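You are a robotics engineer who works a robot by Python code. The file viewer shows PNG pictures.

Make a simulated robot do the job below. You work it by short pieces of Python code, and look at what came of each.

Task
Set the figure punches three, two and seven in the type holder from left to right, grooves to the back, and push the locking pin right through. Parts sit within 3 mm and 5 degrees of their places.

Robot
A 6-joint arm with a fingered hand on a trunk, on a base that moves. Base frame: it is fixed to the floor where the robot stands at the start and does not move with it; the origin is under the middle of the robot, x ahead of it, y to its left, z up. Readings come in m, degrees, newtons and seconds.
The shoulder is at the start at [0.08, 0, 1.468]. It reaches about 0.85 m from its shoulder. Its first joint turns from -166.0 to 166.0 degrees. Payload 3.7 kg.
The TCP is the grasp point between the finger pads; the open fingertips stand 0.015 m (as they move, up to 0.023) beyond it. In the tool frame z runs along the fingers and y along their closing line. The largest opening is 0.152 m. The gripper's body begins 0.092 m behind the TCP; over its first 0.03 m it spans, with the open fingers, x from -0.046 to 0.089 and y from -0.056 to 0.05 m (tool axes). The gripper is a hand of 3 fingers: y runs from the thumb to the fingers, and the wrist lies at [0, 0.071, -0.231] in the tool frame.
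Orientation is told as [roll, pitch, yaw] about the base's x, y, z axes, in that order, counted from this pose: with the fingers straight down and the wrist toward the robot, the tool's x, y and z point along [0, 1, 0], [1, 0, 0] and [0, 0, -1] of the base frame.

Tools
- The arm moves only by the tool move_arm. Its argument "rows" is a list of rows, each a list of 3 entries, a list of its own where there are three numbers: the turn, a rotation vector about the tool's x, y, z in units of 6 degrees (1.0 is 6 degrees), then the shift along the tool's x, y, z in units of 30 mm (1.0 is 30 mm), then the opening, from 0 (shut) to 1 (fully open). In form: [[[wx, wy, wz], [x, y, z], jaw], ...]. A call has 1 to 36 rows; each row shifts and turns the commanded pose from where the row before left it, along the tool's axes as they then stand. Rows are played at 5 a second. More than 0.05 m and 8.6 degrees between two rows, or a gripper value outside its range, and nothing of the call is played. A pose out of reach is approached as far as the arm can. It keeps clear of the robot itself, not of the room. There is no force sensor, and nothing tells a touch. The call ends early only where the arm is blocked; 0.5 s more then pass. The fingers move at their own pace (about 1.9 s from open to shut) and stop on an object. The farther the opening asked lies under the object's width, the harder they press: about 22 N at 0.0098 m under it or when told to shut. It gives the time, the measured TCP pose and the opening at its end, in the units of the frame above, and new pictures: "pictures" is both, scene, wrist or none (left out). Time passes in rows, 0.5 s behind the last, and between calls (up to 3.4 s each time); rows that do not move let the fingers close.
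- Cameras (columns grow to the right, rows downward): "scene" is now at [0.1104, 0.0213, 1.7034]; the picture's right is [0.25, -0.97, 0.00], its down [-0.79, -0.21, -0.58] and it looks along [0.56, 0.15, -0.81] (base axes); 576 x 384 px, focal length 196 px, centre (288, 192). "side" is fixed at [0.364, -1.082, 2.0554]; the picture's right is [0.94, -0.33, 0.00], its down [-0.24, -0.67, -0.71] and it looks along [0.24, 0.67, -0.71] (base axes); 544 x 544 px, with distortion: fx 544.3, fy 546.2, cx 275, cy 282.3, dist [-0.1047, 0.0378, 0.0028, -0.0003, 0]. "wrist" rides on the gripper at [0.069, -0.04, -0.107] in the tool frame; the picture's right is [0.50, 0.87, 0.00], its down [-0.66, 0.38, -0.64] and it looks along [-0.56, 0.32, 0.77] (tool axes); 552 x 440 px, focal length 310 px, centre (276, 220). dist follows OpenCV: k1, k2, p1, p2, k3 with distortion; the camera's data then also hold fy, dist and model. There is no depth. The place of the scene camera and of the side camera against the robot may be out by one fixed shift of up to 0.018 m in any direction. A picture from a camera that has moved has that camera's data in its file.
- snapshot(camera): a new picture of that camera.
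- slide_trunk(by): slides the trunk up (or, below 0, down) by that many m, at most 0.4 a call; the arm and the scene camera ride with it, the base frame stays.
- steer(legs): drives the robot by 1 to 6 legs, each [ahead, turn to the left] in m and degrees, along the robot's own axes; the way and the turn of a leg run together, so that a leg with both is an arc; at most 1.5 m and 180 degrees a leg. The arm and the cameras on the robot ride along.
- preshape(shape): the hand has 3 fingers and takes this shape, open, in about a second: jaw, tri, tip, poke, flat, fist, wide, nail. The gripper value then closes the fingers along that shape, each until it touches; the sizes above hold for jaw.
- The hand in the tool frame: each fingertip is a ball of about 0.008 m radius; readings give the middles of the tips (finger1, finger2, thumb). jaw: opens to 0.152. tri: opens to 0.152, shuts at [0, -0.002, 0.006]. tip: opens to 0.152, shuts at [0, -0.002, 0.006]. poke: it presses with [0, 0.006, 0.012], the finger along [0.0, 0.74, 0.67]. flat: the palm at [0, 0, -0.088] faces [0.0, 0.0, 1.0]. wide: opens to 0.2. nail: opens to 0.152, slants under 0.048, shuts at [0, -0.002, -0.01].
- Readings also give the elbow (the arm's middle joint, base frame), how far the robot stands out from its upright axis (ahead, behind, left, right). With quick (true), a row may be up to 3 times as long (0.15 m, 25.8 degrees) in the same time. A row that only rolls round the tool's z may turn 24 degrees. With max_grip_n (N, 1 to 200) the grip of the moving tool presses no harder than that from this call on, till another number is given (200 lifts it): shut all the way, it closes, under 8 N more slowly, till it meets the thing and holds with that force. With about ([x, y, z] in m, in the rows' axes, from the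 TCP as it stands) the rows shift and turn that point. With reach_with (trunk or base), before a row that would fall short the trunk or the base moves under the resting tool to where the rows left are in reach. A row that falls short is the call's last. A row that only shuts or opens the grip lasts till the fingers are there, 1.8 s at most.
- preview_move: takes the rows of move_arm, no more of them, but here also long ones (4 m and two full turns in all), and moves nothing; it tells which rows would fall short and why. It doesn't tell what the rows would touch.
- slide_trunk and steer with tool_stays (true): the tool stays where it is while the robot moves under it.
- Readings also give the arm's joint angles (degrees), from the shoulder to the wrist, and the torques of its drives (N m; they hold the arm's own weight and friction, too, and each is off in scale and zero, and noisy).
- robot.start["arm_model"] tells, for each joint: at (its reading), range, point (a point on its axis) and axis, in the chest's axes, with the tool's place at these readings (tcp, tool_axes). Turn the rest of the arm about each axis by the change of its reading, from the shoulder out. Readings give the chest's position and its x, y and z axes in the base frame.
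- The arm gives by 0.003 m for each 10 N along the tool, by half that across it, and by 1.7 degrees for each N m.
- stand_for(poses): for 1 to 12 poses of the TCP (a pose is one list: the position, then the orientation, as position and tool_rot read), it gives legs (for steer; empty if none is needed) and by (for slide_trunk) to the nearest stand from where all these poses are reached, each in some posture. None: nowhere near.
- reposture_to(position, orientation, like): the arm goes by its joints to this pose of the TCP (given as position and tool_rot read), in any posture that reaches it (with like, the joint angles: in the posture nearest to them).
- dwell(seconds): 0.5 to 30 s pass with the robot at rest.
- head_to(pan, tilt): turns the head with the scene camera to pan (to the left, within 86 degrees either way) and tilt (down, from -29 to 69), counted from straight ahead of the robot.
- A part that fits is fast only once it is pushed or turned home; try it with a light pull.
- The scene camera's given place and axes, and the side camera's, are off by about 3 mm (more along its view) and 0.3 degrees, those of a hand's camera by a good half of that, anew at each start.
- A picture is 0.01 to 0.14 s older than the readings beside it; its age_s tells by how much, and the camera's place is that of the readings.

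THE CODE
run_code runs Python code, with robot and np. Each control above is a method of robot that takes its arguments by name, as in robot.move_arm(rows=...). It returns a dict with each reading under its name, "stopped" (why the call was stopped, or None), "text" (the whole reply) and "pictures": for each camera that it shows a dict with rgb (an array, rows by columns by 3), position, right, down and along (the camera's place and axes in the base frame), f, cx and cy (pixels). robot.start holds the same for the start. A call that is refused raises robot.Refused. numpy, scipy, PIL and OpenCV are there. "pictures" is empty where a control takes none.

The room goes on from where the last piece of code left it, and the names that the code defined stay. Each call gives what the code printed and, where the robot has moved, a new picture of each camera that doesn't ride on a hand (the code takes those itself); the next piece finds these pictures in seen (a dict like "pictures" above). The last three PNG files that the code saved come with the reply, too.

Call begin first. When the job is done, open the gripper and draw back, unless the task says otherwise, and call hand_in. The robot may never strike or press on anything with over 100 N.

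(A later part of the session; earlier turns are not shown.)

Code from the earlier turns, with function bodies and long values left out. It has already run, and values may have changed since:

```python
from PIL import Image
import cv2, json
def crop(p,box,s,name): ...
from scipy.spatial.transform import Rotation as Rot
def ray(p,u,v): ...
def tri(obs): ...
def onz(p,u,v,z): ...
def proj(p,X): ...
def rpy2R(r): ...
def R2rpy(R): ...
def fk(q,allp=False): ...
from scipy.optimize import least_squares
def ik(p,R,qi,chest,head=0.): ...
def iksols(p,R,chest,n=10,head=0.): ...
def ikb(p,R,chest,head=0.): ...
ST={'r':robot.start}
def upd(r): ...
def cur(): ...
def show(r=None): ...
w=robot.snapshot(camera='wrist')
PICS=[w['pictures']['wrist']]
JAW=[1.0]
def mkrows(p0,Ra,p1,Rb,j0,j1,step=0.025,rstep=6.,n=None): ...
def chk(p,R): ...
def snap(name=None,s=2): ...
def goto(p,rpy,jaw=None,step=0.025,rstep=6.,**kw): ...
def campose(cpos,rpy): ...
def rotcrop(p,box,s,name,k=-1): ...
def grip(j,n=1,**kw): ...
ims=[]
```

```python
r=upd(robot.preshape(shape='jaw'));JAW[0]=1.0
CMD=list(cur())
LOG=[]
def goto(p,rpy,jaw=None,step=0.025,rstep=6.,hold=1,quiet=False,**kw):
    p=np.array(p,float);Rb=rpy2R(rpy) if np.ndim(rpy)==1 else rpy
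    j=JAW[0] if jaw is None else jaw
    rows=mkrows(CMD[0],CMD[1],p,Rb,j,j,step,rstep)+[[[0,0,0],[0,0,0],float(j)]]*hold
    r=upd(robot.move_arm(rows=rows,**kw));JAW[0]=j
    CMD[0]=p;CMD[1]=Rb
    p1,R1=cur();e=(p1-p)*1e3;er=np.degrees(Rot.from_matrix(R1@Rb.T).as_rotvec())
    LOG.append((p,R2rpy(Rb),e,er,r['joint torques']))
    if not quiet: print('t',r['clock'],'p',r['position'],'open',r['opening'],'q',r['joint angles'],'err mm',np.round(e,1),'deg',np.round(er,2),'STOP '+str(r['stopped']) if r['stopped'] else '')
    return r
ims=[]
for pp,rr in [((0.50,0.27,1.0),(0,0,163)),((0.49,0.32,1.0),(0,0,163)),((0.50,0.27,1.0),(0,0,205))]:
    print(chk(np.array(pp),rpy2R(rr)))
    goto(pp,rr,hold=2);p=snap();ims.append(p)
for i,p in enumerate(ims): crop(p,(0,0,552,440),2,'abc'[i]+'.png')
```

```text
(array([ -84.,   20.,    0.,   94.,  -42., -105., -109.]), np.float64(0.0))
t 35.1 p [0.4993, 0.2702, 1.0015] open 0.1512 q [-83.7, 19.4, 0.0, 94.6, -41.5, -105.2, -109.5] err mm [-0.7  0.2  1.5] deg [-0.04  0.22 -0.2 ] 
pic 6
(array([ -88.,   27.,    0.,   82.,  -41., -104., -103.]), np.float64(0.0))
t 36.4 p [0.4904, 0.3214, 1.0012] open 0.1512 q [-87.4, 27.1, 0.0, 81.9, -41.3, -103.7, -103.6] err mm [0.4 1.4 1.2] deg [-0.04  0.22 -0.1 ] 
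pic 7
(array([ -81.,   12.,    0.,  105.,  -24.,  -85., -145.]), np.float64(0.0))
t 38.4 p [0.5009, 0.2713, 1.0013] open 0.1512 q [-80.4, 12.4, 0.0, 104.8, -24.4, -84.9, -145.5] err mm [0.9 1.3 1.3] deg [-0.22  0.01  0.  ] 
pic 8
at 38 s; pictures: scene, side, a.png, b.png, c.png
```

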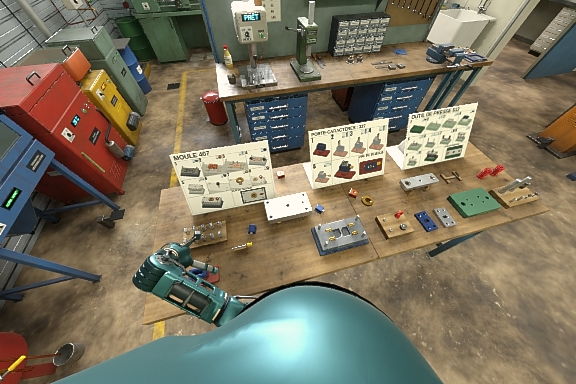

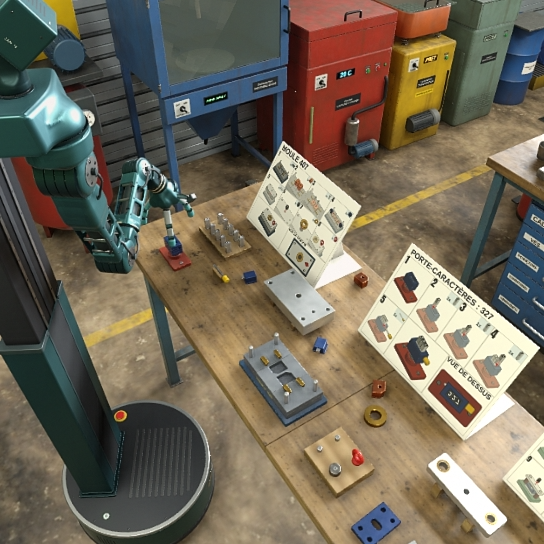

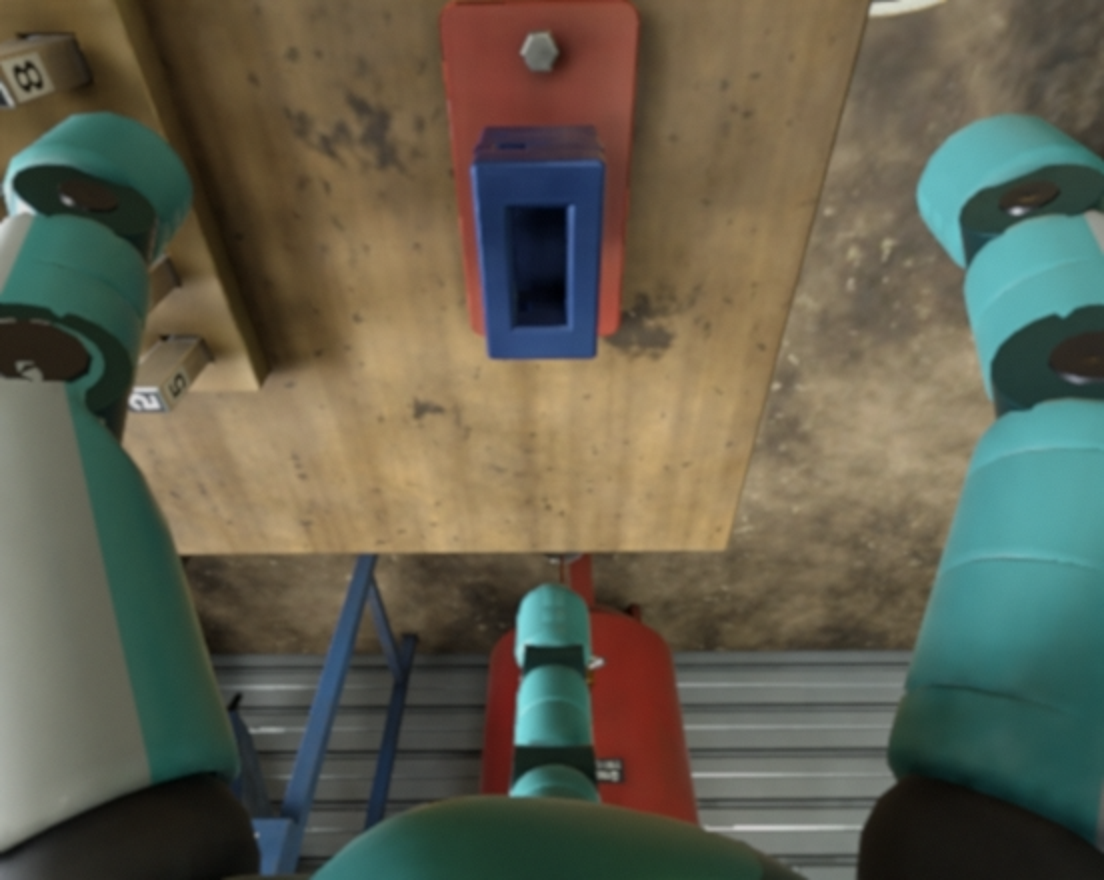

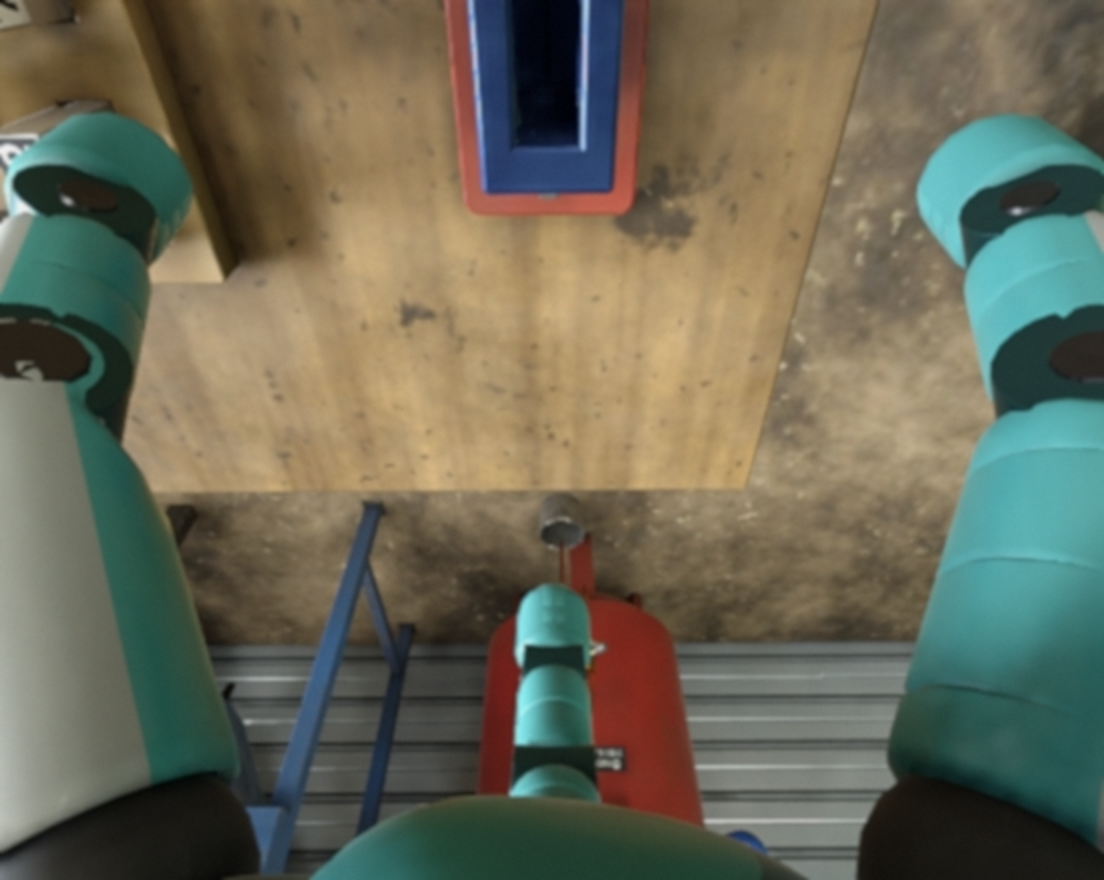

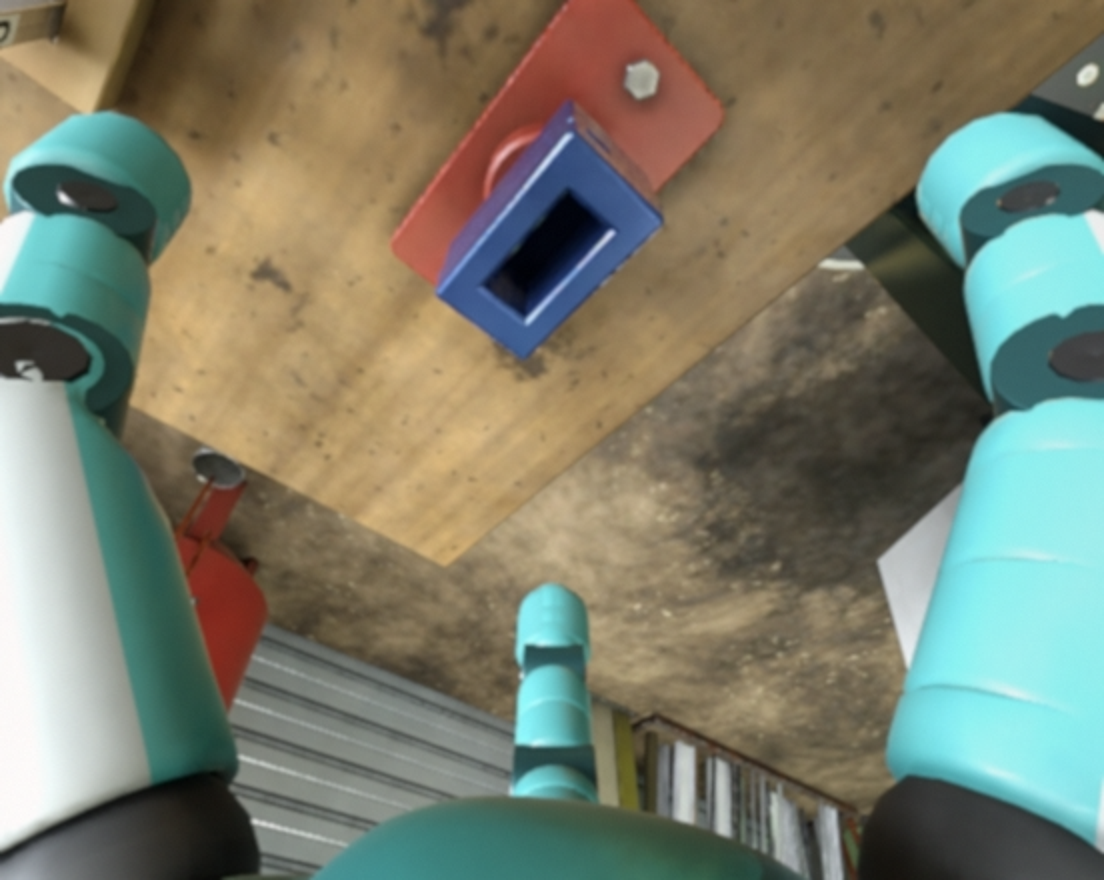

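```python
ims=[]
for pp,rr in [((0.535,0.16,0.975),(0,0,163)),((0.605,0.13,0.96),(0,0,163)),((0.61,0.13,0.96),(0,0,205))]:
    print(chk(np.array(pp),rpy2R(rr)))
    goto(pp,rr,hold=2);p=snap();ims.append(p)
for i,p in enumerate(ims): crop(p,(0,0,552,440),2,'abc'[i]+'.png')
```

```text
(array([ -71.,    5.,    0.,  109.,  -38.,  -97., -119.]), np.float64(0.0))
t 40.3 p [0.5345, 0.1592, 0.9765] open 0.1512 q [-70.4, 5.4, 0.0, 109.0, -37.9, -97.8, -119.2] err mm [-0.5 -0.8  1.5] deg [-0.16  0.15 -0.3 ] 
pic 9
(array([ -58.,    9.,    0.,  101.,  -34.,  -87., -126.]), np.float64(0.0))
t 41.8 p [0.6041, 0.1302, 0.9614] open 0.1512 q [-58.1, 8.7, 0.0, 101.2, -33.6, -87.5, -126.0] err mm [-0.9  0.2  1.4] deg [ 0.03  0.1  -0.1 ] 
pic 10
(array([ -50.,    5.,    0.,  106.,   -6.,  -71., -171.]), np.float64(0.0))
t 43.7 p [0.6096, 0.1301, 0.9609] open 0.1512 q [-50.4, 4.5, 0.0, 106.6, -6.6, -71.5, -170.5] err mm [-0.4  0.1  0.9] deg [-0.05 -0.13 -0.1 ] 
pic 11
at 44 s; pictures: scene, side, a.png, b.png, c.png
```

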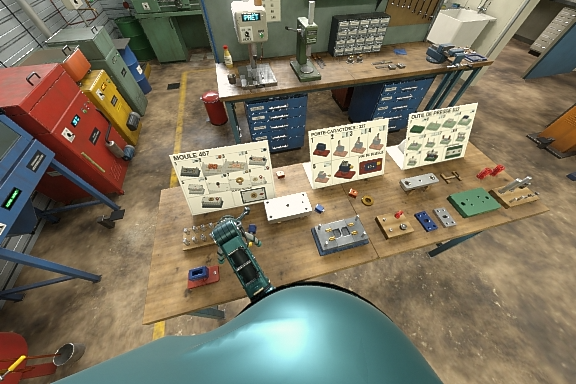

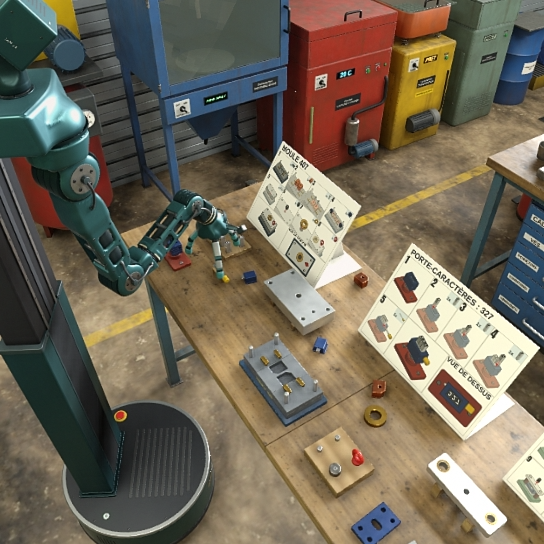

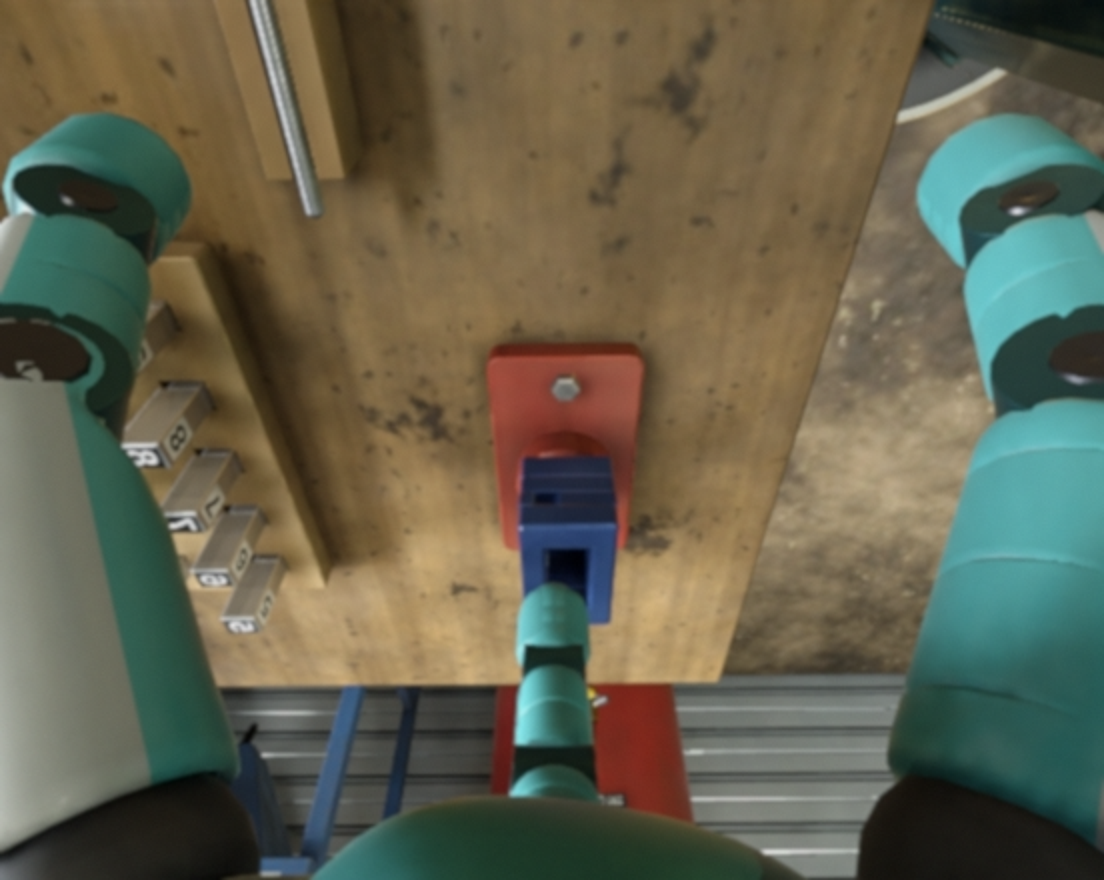

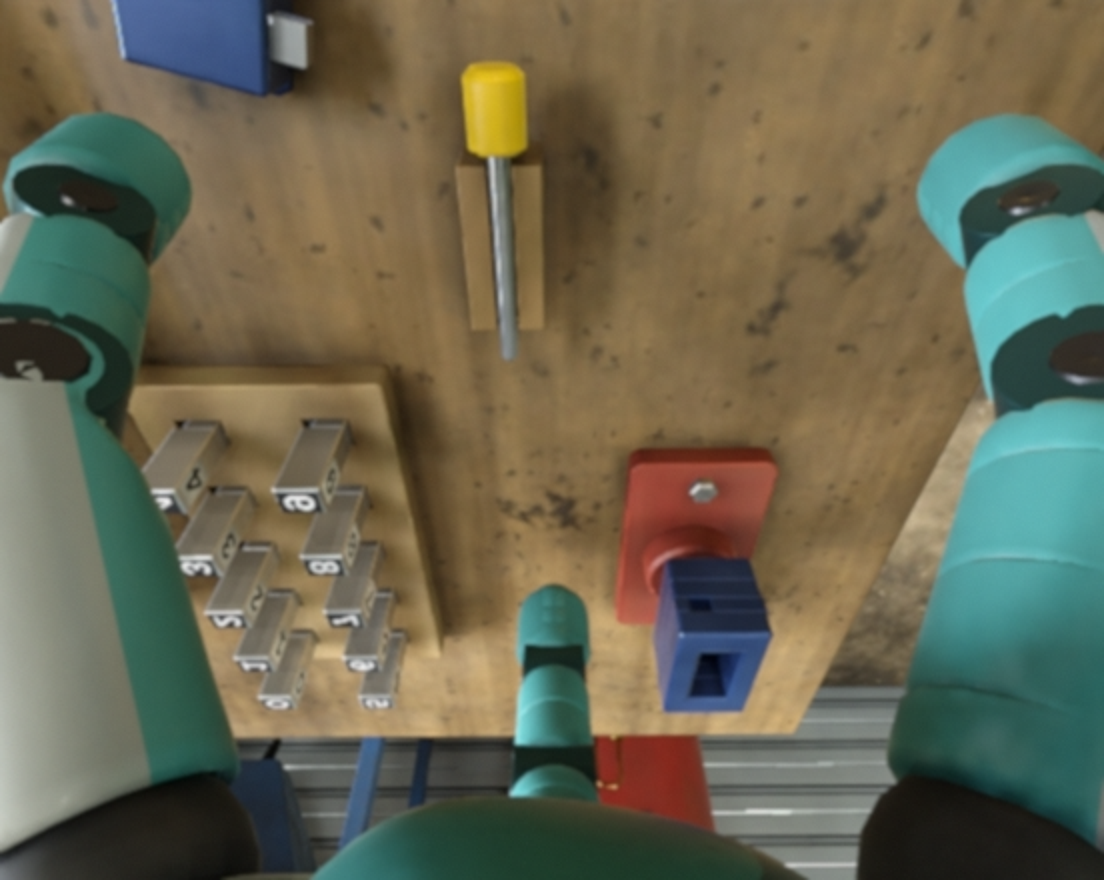

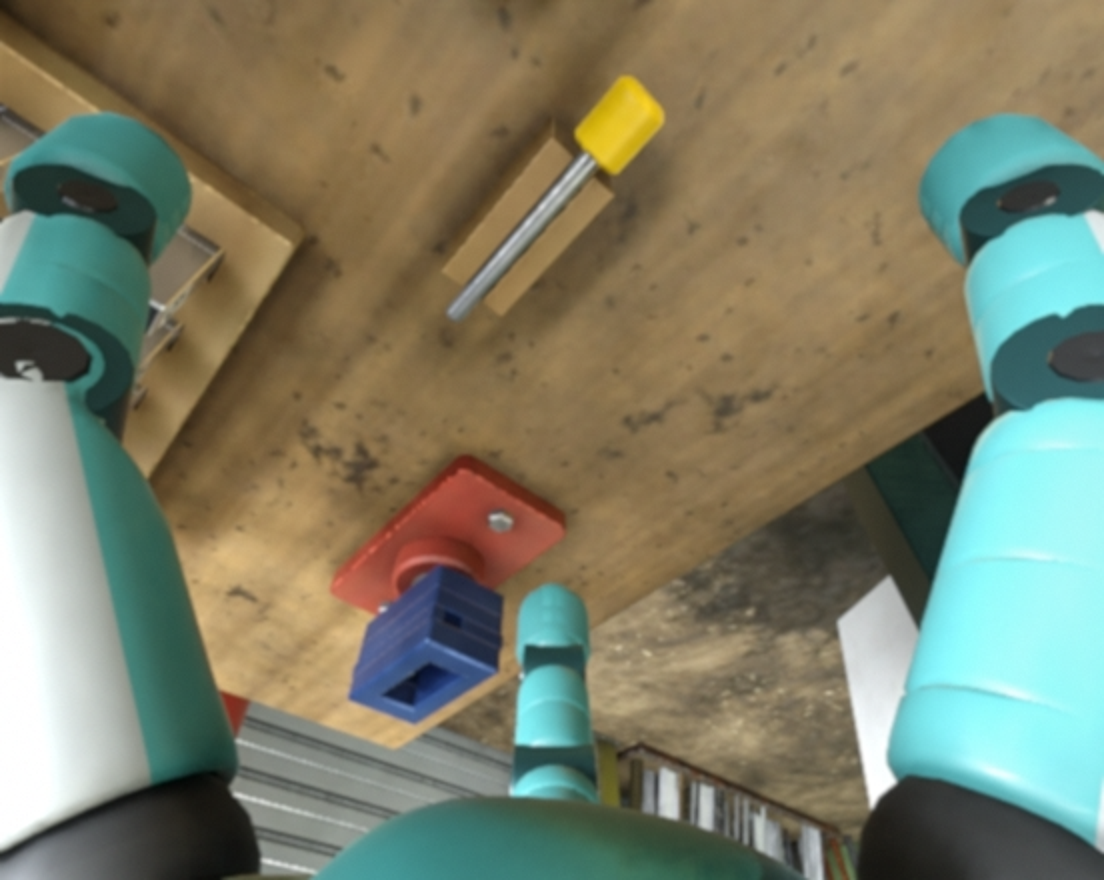

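```python
YAW=np.radians(12.9);U=np.array([np.cos(YAW),np.sin(YAW),0]);V=np.array([-np.sin(YAW),np.cos(YAW),0]);Z=np.array([0,0,1.])
def B(u,v,z): return u*U+v*V+z*Z
def toB(X): X=np.asarray(X);return np.stack([X@U,X@V,X@Z],-1)
def ortho(p,z,u0=0.42,u1=0.82,v0=-0.15,v1=0.40,res=0.0005):
    uu,vv=np.meshgrid(np.arange(u1,u0,-res),np.arange(v1,v0,-res),indexing='ij')
    X=uu[...,None]*U+vv[...,None]*V+z*Z
    c=X-p['position'];d=c@p['along']
    px=p['cx']+p['f']*(c@p['right'])/np.maximum(d,1e-3);py=p['cy']+p['f']*(c@p['down'])/np.maximum(d,1e-3)
    im=cv2.remap(np.asarray(p['rgb']).astype(np.uint8),(px-OFF).astype(np.float32),(py-OFF).astype(np.float32),cv2.INTER_CUBIC)
    return im,X,px,py,d
OFF=0.5  # pixel-centre convention: continuous coords, pixel i covers [i,i+1]
print(tri([(PICS[6],725/2,550/2),(PICS[7],746/2,487/2),(PICS[8],446/2,566/2),(PICS[9],719/2,682/2),(PICS[10],797/2,732/2),(PICS[0],815/2,536/2)]))
o=[ortho(PICS[i],0.858)[0] for i in [0,1,6,10]]
Image.fromarray(np.vstack([np.hstack(o[:2]),np.hstack(o[2:])])).resize((1430,1040)).save('a.png')
for i in [1,6,10]:
    p=PICS[i];tp,tR=p['tcp'];print(tR.T@(p['position']-tp),tR.T@p['right'],tR.T@p['along'],p['f'])
```

```text
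(array([0.3489, 0.4544, 0.8615]), [0.0008, 0.0008, 0.0022, 0.0003, 0.0017, 0.0015])
[ 0.0688 -0.0393 -0.1062] [0.4987 0.8668 0.0021] [-0.5589  0.3197  0.7652] 310.2
[ 0.0706 -0.0423 -0.1064] [0.5023 0.8646 0.0018] [-0.5585  0.3228  0.7642] 310.2
[ 0.0684 -0.0394 -0.1075] [ 0.4997  0.8662 -0.0016] [-0.5566  0.3224  0.7657] 310.2
at 44 s; pictures: a.png
```

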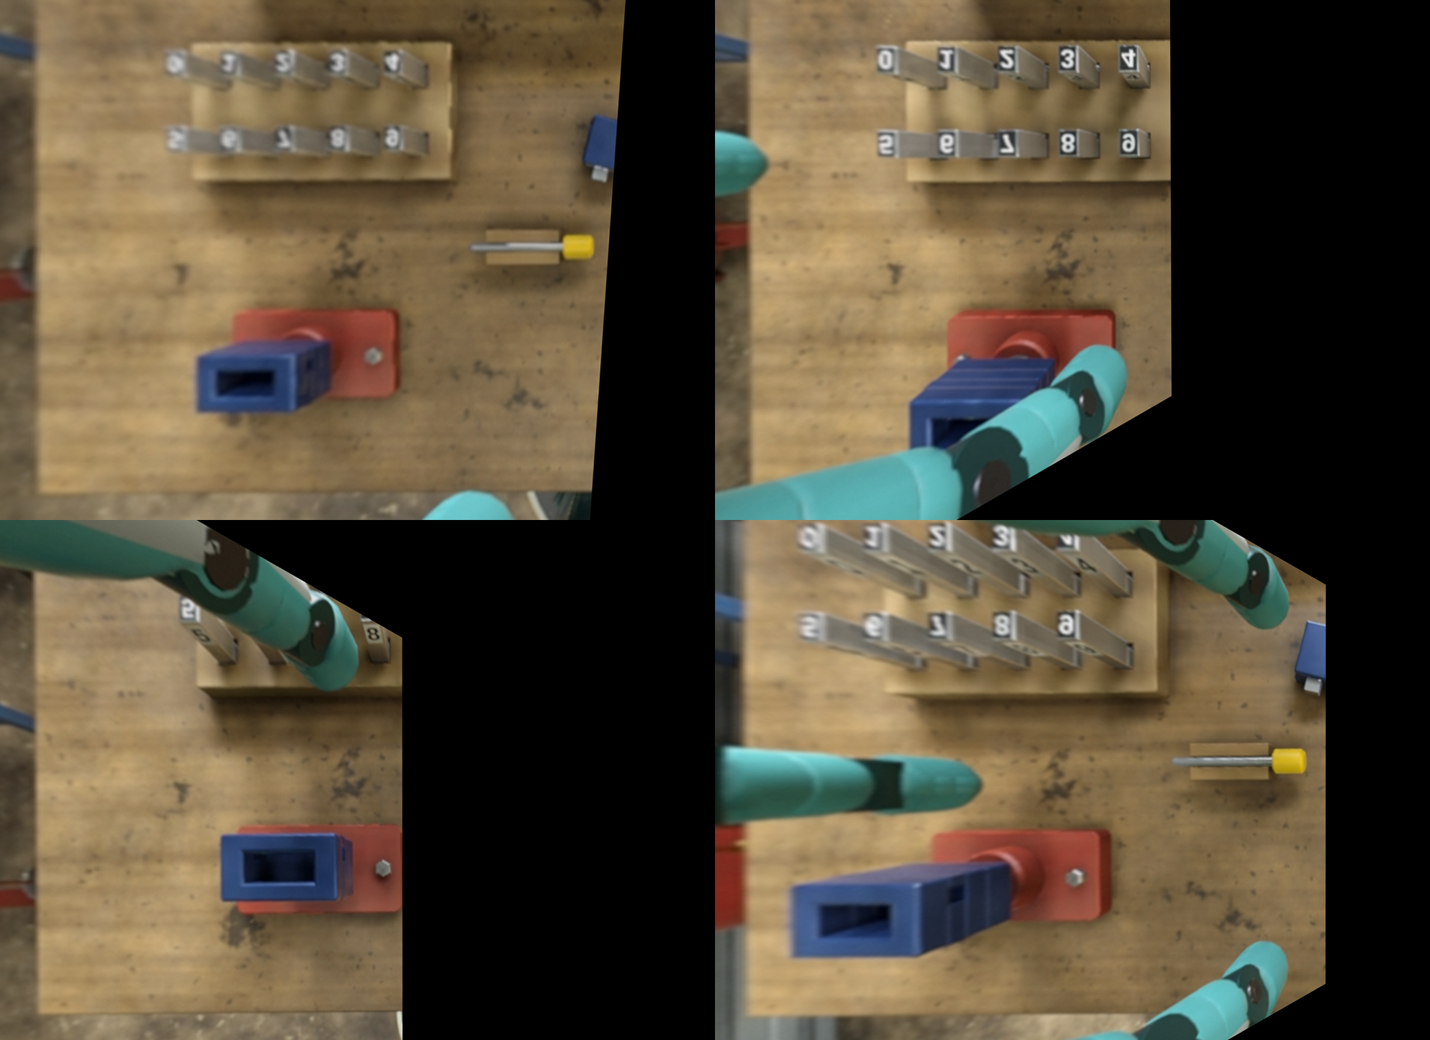

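```python
from scipy.ndimage import gaussian_filter, binary_erosion, maximum_filter
def prep(p,z=0.86):
    im,X,px,py,d=ortho(p,z)
    f=im.astype(float);r_,g_,b_=f[...,0],f[...,1],f[...,2]
    b=toB(X)
    wood=(r_>=g_-2)&(g_>=b_-6)&(g_>0.62*r_)&(px>3)&(px<549)&(py>3)&(py<437)&(d>0.05)&(b[...,0]>0.447)&(b[...,1]<0.36)&(d<0.36)
    # exclude raised wooden things (rack, cradle), with their parallax
    for (ua,ub,va,vb,h) in [(0.672,0.785,0.025,0.225,0.06),(0.612,0.642,-0.09,0.03,0.035),(0.51,0.585,0.06,0.19,0.015)]:
        for hh in np.linspace(0,h,5):
            cp=toB(p['position']);t=hh/(cp[2]-z)
            uu=b[...,0]+(cp[0]-b[...,0])*t;vv=b[...,1]+(cp[1]-b[...,1])*t
            wood&=~((uu>ua)&(uu<ub)&(vv>va)&(vv<vb))
    g=np.log(f.sum(2)+30);g=gaussian_filter(g,1.2)-gaussian_filter(g,6)
    return dict(g=g.astype(np.float32),m=binary_erosion(wood,np.ones((5,5))),px=px,py=py,X=X)
from scipy.ndimage import map_coordinates, minimum_filter
def match(a,b,H=16,S=14):
    ok=minimum_filter(a['m'],2*H+1)&minimum_filter(b['m'],2*H+1)
    ok[:H+S+1]=0;ok[-H-S-1:]=0;ok[:,:H+S+1]=0;ok[:,-H-S-1:]=0
    if ok.sum()<100: return []
    pts=cv2.goodFeaturesToTrack(a['g'],60,0.02,20,mask=ok.astype(np.uint8),blockSize=11)
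    out=[]
    if pts is None: return out
    for x,y in pts[:,0].astype(int):
        t=a['g'][y-H:y+H+1,x-H:x+H+1];s=b['g'][y-H-S:y+H+S+1,x-H-S:x+H+S+1]
        c=cv2.matchTemplate(s,t,cv2.TM_CCOEFF_NORMED);j,i=np.unravel_index(c.argmax(),c.shape)
        if c[j,i]<0.8 or min(i,j)==0 or max(i,j)==2*S: continue
        dx=.5*(c[j,i-1]-c[j,i+1])/(c[j,i-1]-2*c[j,i]+c[j,i+1]);dy=.5*(c[j-1,i]-c[j+1,i])/(c[j-1,i]-2*c[j,i]+c[j+1,i])
        x2=x+i-S+dx;y2=y+j-S+dy
        out.append([a['px'][y,x],a['py'][y,x],map_coordinates(b['px'],[[y2],[x2]],order=1)[0],map_coordinates(b['py'],[[y2],[x2]],order=1)[0],x2-x,y2-y])
    return out
PR={i:prep(PICS[i]) for i in range(12)}
M={}
for i in range(12):
    for j in range(i+1,12):
        m=match(PR[i],PR[j])
        if len(m)>=4:
            M[i,j]=np.array(m);print(i,j,len(m),np.round(np.median(M[i,j][:,4:],0)*.5,2),np.round(M[i,j][:,4:].std(0)*.5,2))
```

```text
0 10 27 [-1.15  0.09] [1.12 1.06]
0 11 25 [0.88 0.63] [0.17 0.18]
1 2 33 [0.38 0.58] [0.3  0.17]
1 3 25 [0.45 0.42] [0.12 0.06]
1 4 25 [0.45 0.45] [0.13 0.06]
1 5 29 [0.4  0.46] [0.14 0.08]
1 6 45 [ 0.87 -0.08] [0.15 0.31]
1 7 45 [1.26 0.59] [0.24 0.2 ]
1 8 42 [ 1.01 -0.84] [0.18 0.21]
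1 9 37 [-0.3   0.12] [0.15 0.15]
1 10 30 [-1.77  0.47] [0.17 0.12]
1 11 40 [0.16 0.39] [0.19 0.1 ]
2 3 23 [-0.08 -0.04] [0.29 0.15]
2 4 24 [-0.06  0.02] [0.27 0.1 ]
2 5 19 [-0.11 -0.02] [0.14 0.08]
2 6 46 [ 0.77 -0.53] [0.22 0.3 ]
2 7 45 [1.75 0.18] [0.5  0.51]
2 8 25 [ 0.96 -1.69] [0.12 0.19]
2 9 22 [-0.92 -0.43] [0.34 0.11]
2 10 17 [-2.35 -0.03] [0.13 0.11]
2 11 26 [-0.26 -0.14] [0.13 0.13]
3 4 60 [-0.01  0.04] [0.07 0.19]
3 5 60 [-0.02  0.05] [0.05 0.04]
3 6 20 [ 0.51 -0.72] [0.12 0.09]
3 7 4 [0.66 0.03] [0.04 0.11]
3 8 16 [ 0.95 -1.17] [0.15 0.18]
3 9 56 [-1.1  -0.44] [0.38 0.26]
3 10 56 [-2.22  0.03] [0.09 0.11]
3 11 58 [-0.21  0.03] [0.12 0.15]
4 5 53 [-0.01  0.  ] [0.04 0.03]
4 6 16 [ 0.53 -0.74] [0.09 0.1 ]
4 7 5 [0.73 0.02] [0.31 0.26]
4 8 18 [ 0.93 -1.24] [0.13 0.19]
4 9 53 [-1.09 -0.52] [0.38 0.28]
4 10 45 [-2.21 -0.02] [0.09 0.08]
4 11 51 [-0.22 -0.02] [0.13 0.12]
5 6 22 [ 0.53 -0.72] [0.08 0.09]
5 7 11 [ 0.71 -0.1 ] [0.15 0.16]
5 8 23 [ 0.93 -1.31] [0.19 0.21]
5 9 57 [-1.03 -0.48] [0.38 0.29]
5 10 56 [-2.19 -0.02] [0.21 0.09]
5 11 59 [-0.19 -0.01] [0.12 0.12]
6 7 58 [0.47 0.34] [0.32 0.36]
6 8 59 [ 0.09 -0.98] [0.23 0.32]
6 9 57 [-1.27  0.27] [0.34 0.25]
6 10 44 [-2.87  0.85] [0.23 0.24]
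6 11 42 [-0.77  0.59] [0.16 0.26]
7 8 58 [-0.46 -1.28] [0.44 0.48]
7 9 42 [-1.35 -0.13] [0.36 0.2 ]
7 10 25 [-3.01  0.32] [0.31 0.59]
7 11 28 [-1.05 -0.09] [0.25 0.22]
8 9 50 [-1.54  0.48] [0.49 0.44]
8 10 43 [-3.14  1.48] [0.23 0.18]
8 11 35 [-1.21  1.44] [0.16 0.11]
9 10 60 [-1.14  0.54] [0.39 0.35]
9 11 57 [0.89 0.42] [0.43 0.4 ]
10 11 57 [1.99 0.02] [0.1  0.14]
at 44 s; pictures: none, as the robot has not moved
```

```python
def camRT(p): return np.stack([p['right'],p['down'],p['along']],1),np.array(p['position'])
def orthon(R): u,_,v=np.linalg.svd(R);return u@v
# nominal mount
mounts=[]
for i in range(1,12):
    p=PICS[i];tp,tR=p['tcp'];Rc,tc=camRT(p);mounts.append((tR.T@Rc,tR.T@(tc-tp)))
MR=orthon(np.mean([m[0] for m in mounts],0));Mt=np.mean([m[1] for m in mounts],0)
print(Mt,np.std([m[1] for m in mounts],0));print(MR.T)
print(np.std([np.degrees(Rot.from_matrix(m[0]@MR.T).as_rotvec()) for m in mounts],0))
def BA(ids,M,verbose=True):
    n=len(ids);ix={k:i for i,k in enumerate(ids)}
    G=[(orthon(camRT(PICS[k])[0]),camRT(PICS[k])[1]) for k in ids]
    def poses(x):
        dR=Rot.from_rotvec(x[3:6]).as_matrix();out=[]
        for i in range(n):
            R,t=G[i];y=x[10+6*i:16+6*i]
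            out.append((Rot.from_rotvec(y[3:]).as_matrix()@R@dR,t+R@x[:3]+y[:3]))
        return out
    def hit(P_,uv,x):
        R,t=P_;d=np.c_[(uv[:,0]-276)/310.2/(1+x[9]),(uv[:,1]-220)/310.2/(1+x[9]),np.ones(len(uv))]@R.T
        nrm=np.array([x[7],x[8],1.]);p0=np.array([0.6,0.25,0.86+x[6]])
        return t+d*(((p0-t)@nrm)/(d@nrm))[:,None]
    def f(x):
        Ps=poses(x);res=[]
        for (i,j),m in M.items():
            if i in ix and j in ix:
                e=(hit(Ps[ix[i]],m[:,:2],x)-hit(Ps[ix[j]],m[:,2:4],x))[:,:2].ravel()/0.00015
                res.append(np.sign(e)*np.sqrt(2*np.log1p(e*e/2))*0.5)
        y=x[10:].reshape(n,6)
        res+=[(y[:,:3]/0.0006).ravel(),(y[:,3:]/np.radians(0.12)).ravel(),x[:3]/0.002,x[3:6]/np.radians(0.2),x[7:9]/0.001,x[9:10]/0.001]
        return np.concatenate(res)
    s=least_squares(f,np.zeros(10+6*n),x_scale=1e-3)
    x=s.x;C=np.linalg.inv(s.jac.T@s.jac);sg=np.sqrt(np.diag(C))
    if verbose:
        print('mount dt mm',x[:3]*1e3,'+-',sg[:3]*1e3,'drot',np.degrees(x[3:6]),np.degrees(sg[3:6]),'z',0.86+x[6],sg[6],x[7:10],'rms',np.sqrt(np.mean(s.fun**2)))
        for i,k in enumerate(ids): print(k,np.round(x[10+6*i:13+6*i]*1e3,2),np.round(np.degrees(x[13+6*i:16+6*i]),2))
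    return x,dict(zip(ids,poses(x)))
x,PS=BA([0,1,2,3,6,7,8,9,10,11],M)
for k,l in zip(range(6,12),LOG):
    R,t=PS[k];tR=rpy2R(l[1]);print(k,'cam in cmd frame',np.round(tR.T@(t-l[0])*1e3,2),np.round(np.degrees(Rot.from_matrix(tR.T@R@MR.T).as_rotvec()),2),' in read frame',np.round(PICS[k]['tcp'][1].T@(t-PICS[k]['tcp'][0])*1e3,2),np.round(np.degrees(Rot.from_matrix(PICS[k]['tcp'][1].T@R@MR.T).as_rotvec()),2))
```

```text
[ 0.0694 -0.0397 -0.1071] [0.0007 0.0011 0.0008]
[[ 0.4998  0.8662  0.0004]
 [-0.6625  0.3826 -0.644 ]
 [-0.558   0.3216  0.765 ]]
[0.0709 0.0792 0.0737]
mount dt mm [-1.3845  0.0378 -0.0789] +- [0.6102 1.3647 1.5848] drot [-0.0794 -0.0308 -0.0079] [0.0591 0.0823 0.0907] z 0.8621041696121844 0.0020668202935827636 [-0.0001  0.0002  0.0004] rms 0.32122967382595563
0 [-0.1   0.15 -0.29] [0.04 0.01 0.01]
1 [-0.33 -0.22  0.33] [0.01 0.02 0.09]
2 [-0.03 -0.38 -0.26] [-0.12  0.03  0.01]
3 [ 0.07 -0.29 -0.47] [-0.01 -0.04 -0.03]
6 [-0.33  0.91  0.2 ] [-0.05 -0.03 -0.12]
7 [ 0.27 -0.12  1.04] [ 0.09 -0.01 -0.08]
8 [-0.35  0.08 -0.55] [ 0.   -0.02  0.08]
9 [ 0.31 -0.5   0.58] [ 0.06 -0.03  0.03]
10 [ 0.29 -0.28 -0.22] [-0.01 -0.   -0.03]
11 [ 0.2   0.67 -0.36] [ 0.01 -0.01  0.03]
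6 cam in cmd frame [  69.16  -42.29 -108.18] [-0.14 -0.05  0.16]  in read frame [  69.18  -42.89 -106.71] [ 0.06 -0.15 -0.04]
7 cam in cmd frame [  66.93  -42.14 -108.42] [-0.16  0.    0.06]  in read frame [  68.5   -41.91 -107.25] [ 0.04 -0.1  -0.04]
8 cam in cmd frame [  68.12  -41.02 -107.33] [ 0.03  0.13 -0.02]  in read frame [  69.29  -39.47 -105.86] [ 0.13 -0.07 -0.02]
9 cam in cmd frame [  69.08  -41.58 -108.96] [-0.21 -0.08  0.32]  in read frame [  68.33  -42.   -107.29] [-0.11 -0.28  0.02]
10 cam in cmd frame [  68.05  -40.09 -108.66] [-0.18  0.04  0.15]  in read frame [  67.91  -40.94 -107.34] [-0.08  0.04  0.05]
11 cam in cmd frame [  68.34  -38.88 -108.33] [ 0.06 -0.09  0.15]  in read frame [  68.72  -39.5  -107.24] [-0.04 -0.19  0.05]
at 44 s; pictures: none, as the robot has not moved
```

```python
ZT=0.86+x[6]
MOUNT_dt=x[:3].copy();MOUNT_dR=Rot.from_rotvec(x[3:6]).as_matrix()
def setpose(p,R,t):
    q=dict(p);q['right'],q['down'],q['along']=R[:,0],R[:,1],R[:,2];q['position']=t;return q
Q={k:setpose(PICS[k],*PS[k]) for k in PS}
def oview(p,z,uc,vc,hu=0.03,hv=0.04,res=0.000125,grid=0.01,gain=1.0):
    im=ortho(p,z,uc-hu,uc+hu,vc-hv,vc+hv,res)[0]
    im=np.clip(255*(im/255.)**(1/gain),0,255).astype(np.uint8).copy()
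    if grid:
        for u in np.arange(np.ceil((uc-hu)/grid)*grid,uc+hu,grid):
            y=int(round((uc+hu-u)/res));cv2.line(im,(0,y),(12,y),(0,255,0),1);cv2.putText(im,'%d'%round(u*1e3),(14,y+4),0,0.4,(0,255,0))
            for v in np.arange(np.ceil((vc-hv)/grid)*grid,vc+hv,grid):
                xx=int(round((vc+hv-v)/res));cv2.drawMarker(im,(xx,y),(0,255,0),0,5,1)
        for v in np.arange(np.ceil((vc-hv)/grid)*grid,vc+hv,grid):
            xx=int(round((vc+hv-v)/res));cv2.putText(im,'%d'%round(v*1e3),(xx-10,12),0,0.4,(0,255,0))
    return im
def sweep(ids,uc,vc,hu,hv,zs):
    out=[]
    for z in zs:
        g=[]
        for i in ids:
            a=ortho(Q[i],z,uc-hu,uc+hu,vc-hv,vc+hv,0.00025)[0].astype(float).sum(2);a=gaussian_filter(a,1.5);a-=a.mean();g.append(a.ravel()/np.linalg.norm(a))
        g=np.array(g);out.append(((g@g.T).sum()-len(ids))/(len(ids)*(len(ids)-1)))
    return zs[np.argmax(out)],max(out)
X,e=tri([(Q[1],380/2,334/2),(Q[2],452/2,173/2),(Q[10],228/2,620/2)]);print('2 top',toB(X),e)
b=toB(X);print(sweep([1,2,3],b[0],b[1],0.005,0.005,np.arange(0.90,0.92,0.00025)))
X,e=tri([(Q[1],522/2,335/2),(Q[2],583/2,284/2),(Q[10],343/2,620/2)]);print('7 top',toB(X),e)
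b=toB(X);print(sweep([1,2,3],b[0],b[1],0.005,0.005,np.arange(0.90,0.92,0.00025)))
X,e=tri([(Q[1],358/2,235/2),(Q[2],537/2,62/2),(Q[10],196/2,568/2)]);print('3 top',toB(X),e)
b=toB(X);print(sweep([1,2],b[0],b[1],0.005,0.005,np.arange(0.90,0.92,0.00025)))
for n,o in [('FL',[(6,597,358),(7,612,192),(8,524,359),(9,610,622),(10,742,710)]),('BL',[(6,490,358),(7,484,192),(8,437,292),(10,664,711)]),('FR',[(6,604,163),(8,662,220),(9,616,524),(10,771,634)])]:
    X,e=tri([(Q[i],a/2,b/2) for i,a,b in o]);print(n,toB(X),e)
```

```text
2 top [0.7575 0.1416 0.9158] [0.0003, 0.0002, 0.0001]
(np.float64(0.9159999999999983), np.float64(0.9883579775534299))
7 top [0.708  0.1412 0.9162] [0.0008, 0.0006, 0.0003]
(np.float64(0.9159999999999983), np.float64(0.9870684107791332))
3 top [0.7578 0.106  0.9162] [0.0003, 0.0003, 0.0001]
(np.float64(0.9159999999999983), np.float64(0.9796650098978081))
FL [0.5354 0.1808 0.936 ] [0.0003, 0.0002, 0.0002, 0.0002, 0.0002]
BL [0.5702 0.1803 0.9367] [0.0003, 0.0002, 0.0005, 0.0001]
FR [0.5364 0.1203 0.9363] [0.0004, 0.0002, 0.0003, 0.0003]
at 44 s; pictures: none, as the robot has not moved
```

```python
print(sweep([6,8,9,10],0.553,0.150,0.016,0.028,np.arange(0.93,0.942,0.00025)))
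Image.fromarray(np.vstack([np.hstack([oview(Q[i],0.937,0.553,0.150,0.025,0.04,gain=1.5) for i in ii]) for ii in [(6,7),(8,10)]])).save('a.png')
Image.fromarray(np.hstack([oview(Q[i],0.916,0.733,0.125,0.045,0.04,gain=1.2) for i in (1,2)])).save('b.png')
```

```text
(np.float64(0.9367499999999993), np.float64(0.7824758609519785))
at 44 s; pictures: a.png, b.png
```

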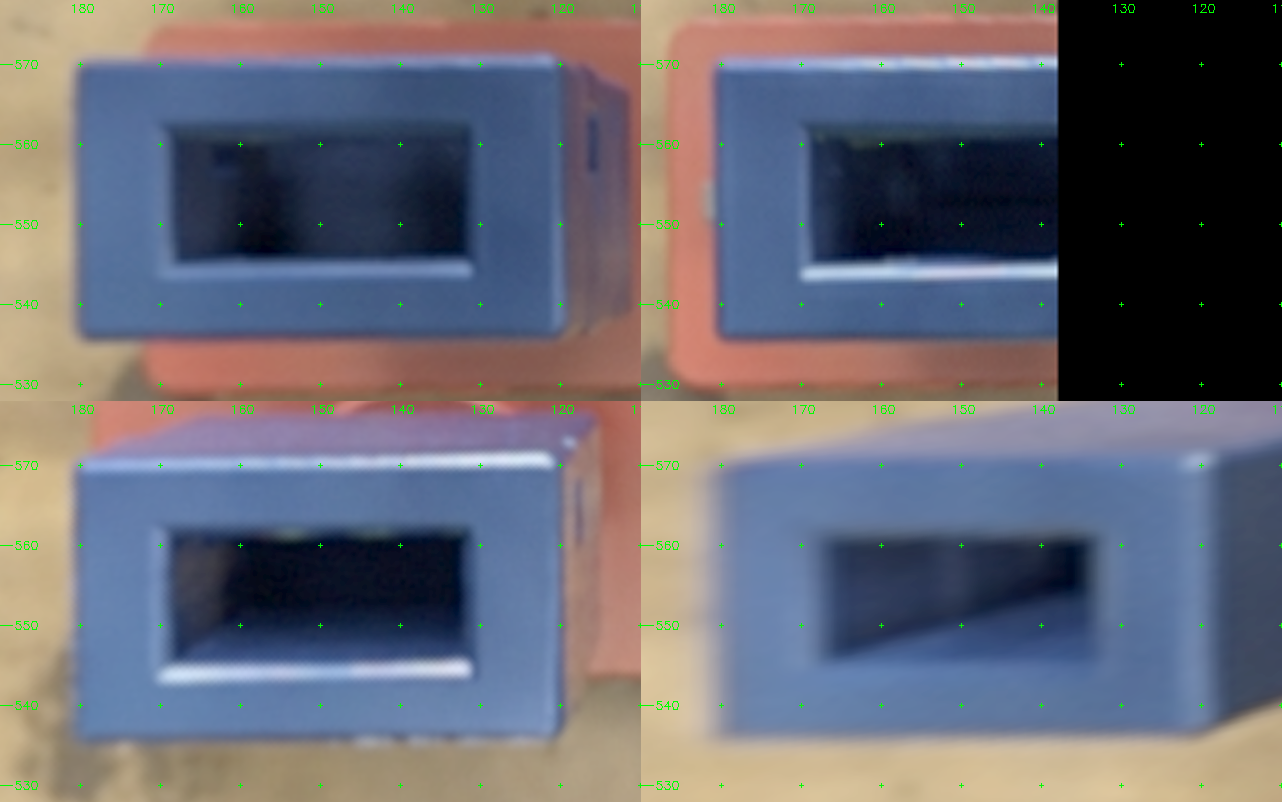

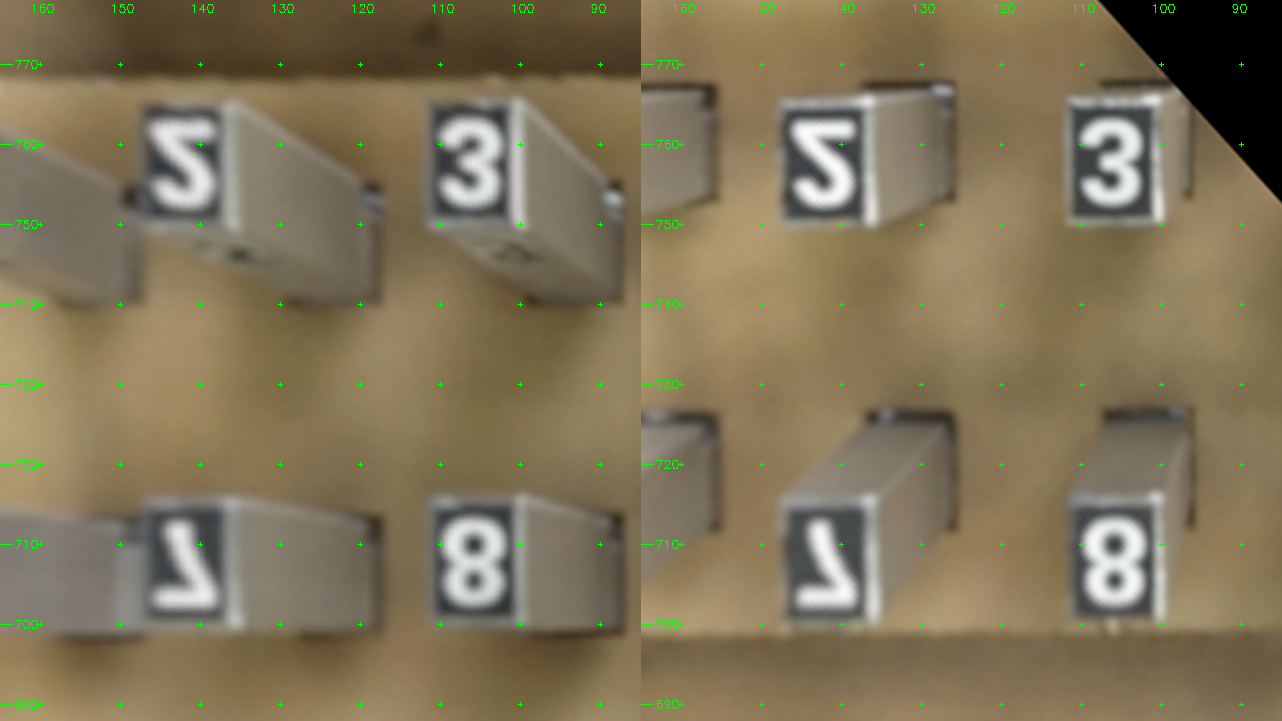

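```python
def plane_view(p,O,e1,e2,h1,h2,res=0.000125,gain=1.0,grid=0.005):
    # e1: picture right, e2: picture up
    a,b=np.meshgrid(np.arange(-h1,h1,res),np.arange(h2,-h2,-res))
    X=O+a[...,None]*e1+b[...,None]*e2;c=X-p['position'];d=c@p['along']
    px=p['cx']+p['f']*(c@p['right'])/d;py=p['cy']+p['f']*(c@p['down'])/d
    im=cv2.remap(np.asarray(p['rgb']).astype(np.uint8),(px-OFF).astype(np.float32),(py-OFF).astype(np.float32),cv2.INTER_CUBIC)
    im=np.clip(255*(im/255.)**(1/gain),0,255).astype(np.uint8).copy()
    if grid:
        for i in np.arange(-20,21)*grid:
            for j in np.arange(-20,21)*grid:
                cv2.drawMarker(im,(int(round((i+h1)/res)),int(round((h2-j)/res))),(255,0,0) if i==0 and j==0 else (0,255,0),0,5,1)
    return im
for n,o in [('tip',[(9,314,213),(10,509,357),(11,453,316)]),('cradle BL',[(9,268,179),(10,472,329),(11,443,271)]),('cradle FL',[(9,345,178),(10,542,328),(11,499,315)]),('cradle BR',[(10,456,166),(11,556,139)]),('cradle FR',[(10,542,165),(11,612,196)]),('knob c',[(10,495,109),(11,620,124),(0,613,51)]),('hole',[(9,545,498),(10,700,605),(11,453,618),(6,511,146)]),('rack FL',[(1,581,460),(10,440,656),(9,325,586)])]:
    X,e=tri([(Q[i],a/2,b/2) for i,a,b in o]);print(n,toB(X),e)
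Image.fromarray(np.hstack([plane_view(Q[i],B(0.5535,0.1197,0.920),U,Z,0.022,0.022,gain=2.0) for i in (6,9,10,11)])).save('a.png')
Image.fromarray(np.vstack([oview(Q[i],0.888,0.630,-0.02,0.02,0.06,gain=1.1) for i in (10,11)])).save('b.png')
# fingers in their own plane (finger1 plane, near side), tool frame
p=dict(PICS[3]);p['position']=Mt+MR@MOUNT_dt;Rm=MR@MOUNT_dR;p['right'],p['down'],p['along']=Rm.T
e=np.array([np.cos(np.radians(30)),0.5,0]);nrm=np.array([0.5,-0.866,0])
p5=dict(p);p5['rgb']=PICS[5]['rgb']
Image.fromarray(np.hstack([plane_view(pp,e*0.03+np.array([0,0,-0.02]),e,-Z,0.04,0.04,res=0.00016,grid=0.01) for pp in (p,p5)])).save('c.png')
```

```text
tip [0.6339 0.0275 0.8882] [0.0001, 0.0002, 0.0001]
cradle BL [0.6455 0.0171 0.8878] [0.0001, 0.0003, 0.0002]
cradle FL [0.6225 0.0177 0.8862] [0.0003, 0.0001, 0.0003]
cradle BR [ 0.6454 -0.0352  0.8909] [0.0001, 0.0001]
cradle FR [ 0.6219 -0.0336  0.8849] [0.0002, 0.0002]
knob c [ 0.6343 -0.0484  0.8865] [0.0, 0.0001, 0.0]
hole [0.5614 0.1194 0.9239] [0.0003, 0.0004, 0.0003, 0.0003]
rack FL [0.6827 0.2341 0.8782] [0.0009, 0.0005, 0.0005]
at 44 s; pictures: a.png, b.png, c.png
```

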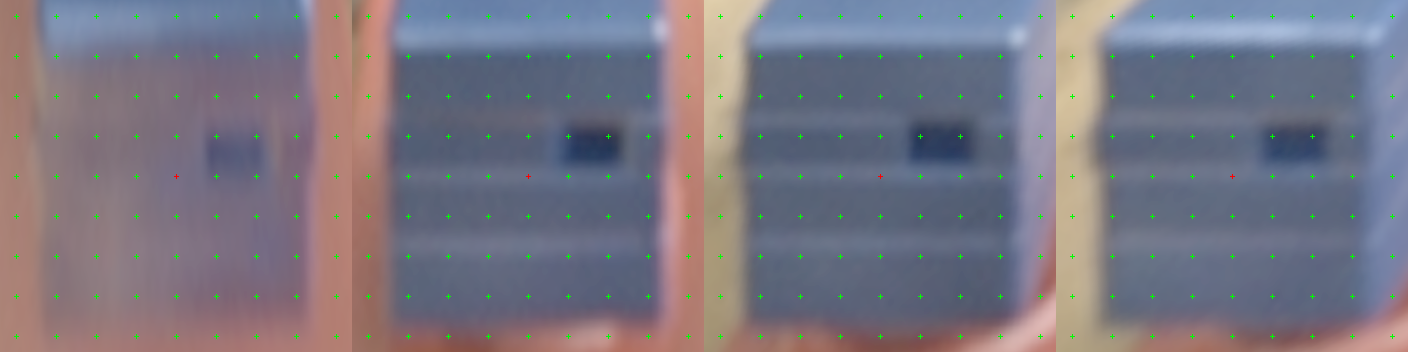

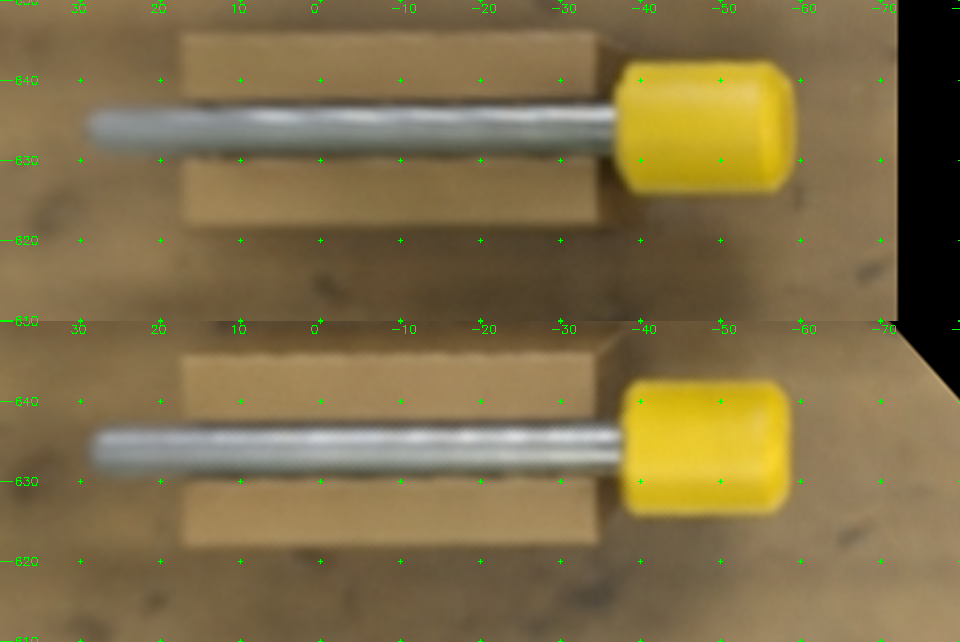

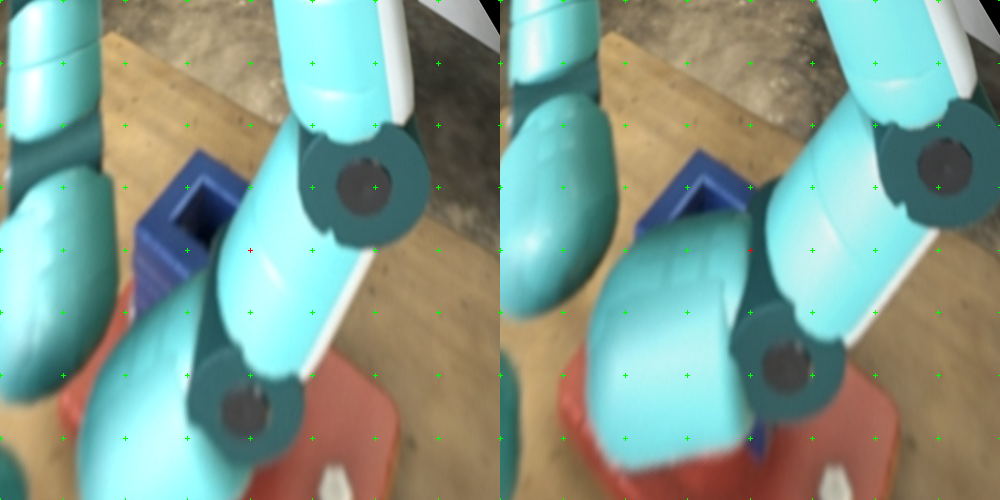

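```python
def toolcam(rgb):
    Rm=MR@MOUNT_dR
    return dict(rgb=rgb,position=Mt+MR@MOUNT_dt,right=Rm[:,0],down=Rm[:,1],along=Rm[:,2],f=310.2,cx=276.,cy=220.)
def ball_outline(p,c,r):
    d=np.array(c)-p['position'];L=np.linalg.norm(d);d/=L;a=np.cross(d,p['down']);a/=np.linalg.norm(a);b=np.cross(d,a)
    t=np.linspace(0,2*np.pi,40);rr=r*np.sqrt(1-r*r/L/L)
    return proj(p,np.array(c)-d*r*r/L+rr*(np.cos(t)[:,None]*a+np.sin(t)[:,None]*b))
def overlay(p,box,s,lines,name=None,gain=1.0):
    im=Image.fromarray(np.asarray(p['rgb']).astype(np.uint8)).crop(box);im=np.array(im.resize((int(im.width*s),int(im.height*s)),Image.BICUBIC))
    im=np.clip(255*(im/255.)**(1/gain),0,255).astype(np.uint8).copy()
    for L in lines:
        col=(255,0,0)
        if isinstance(L,tuple): L,col=L
        q=((np.asarray(L)-box[:2])*s-0.5)*16
        cv2.polylines(im,[np.round(q).astype(np.int32)],False,col,1,cv2.LINE_AA,4)
    if name: Image.fromarray(im).save(name)
    return im
ims=[]
for i in (3,5):
    p=toolcam(PICS[i]['rgb']);ims.append(overlay(p,(200,135,360,275),4,[ball_outline(p,t,0.008) for t in PICS[i]['tips']]))
Image.fromarray(np.hstack(ims)).save('a.png')
p=toolcam(PICS[10]['rgb']);overlay(p,(0,30,552,360),2.4,[ball_outline(p,t,0.008) for t in PICS[10]['tips']],'b.png');
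```

```text
at 44 s; pictures: a.png, b.png
```

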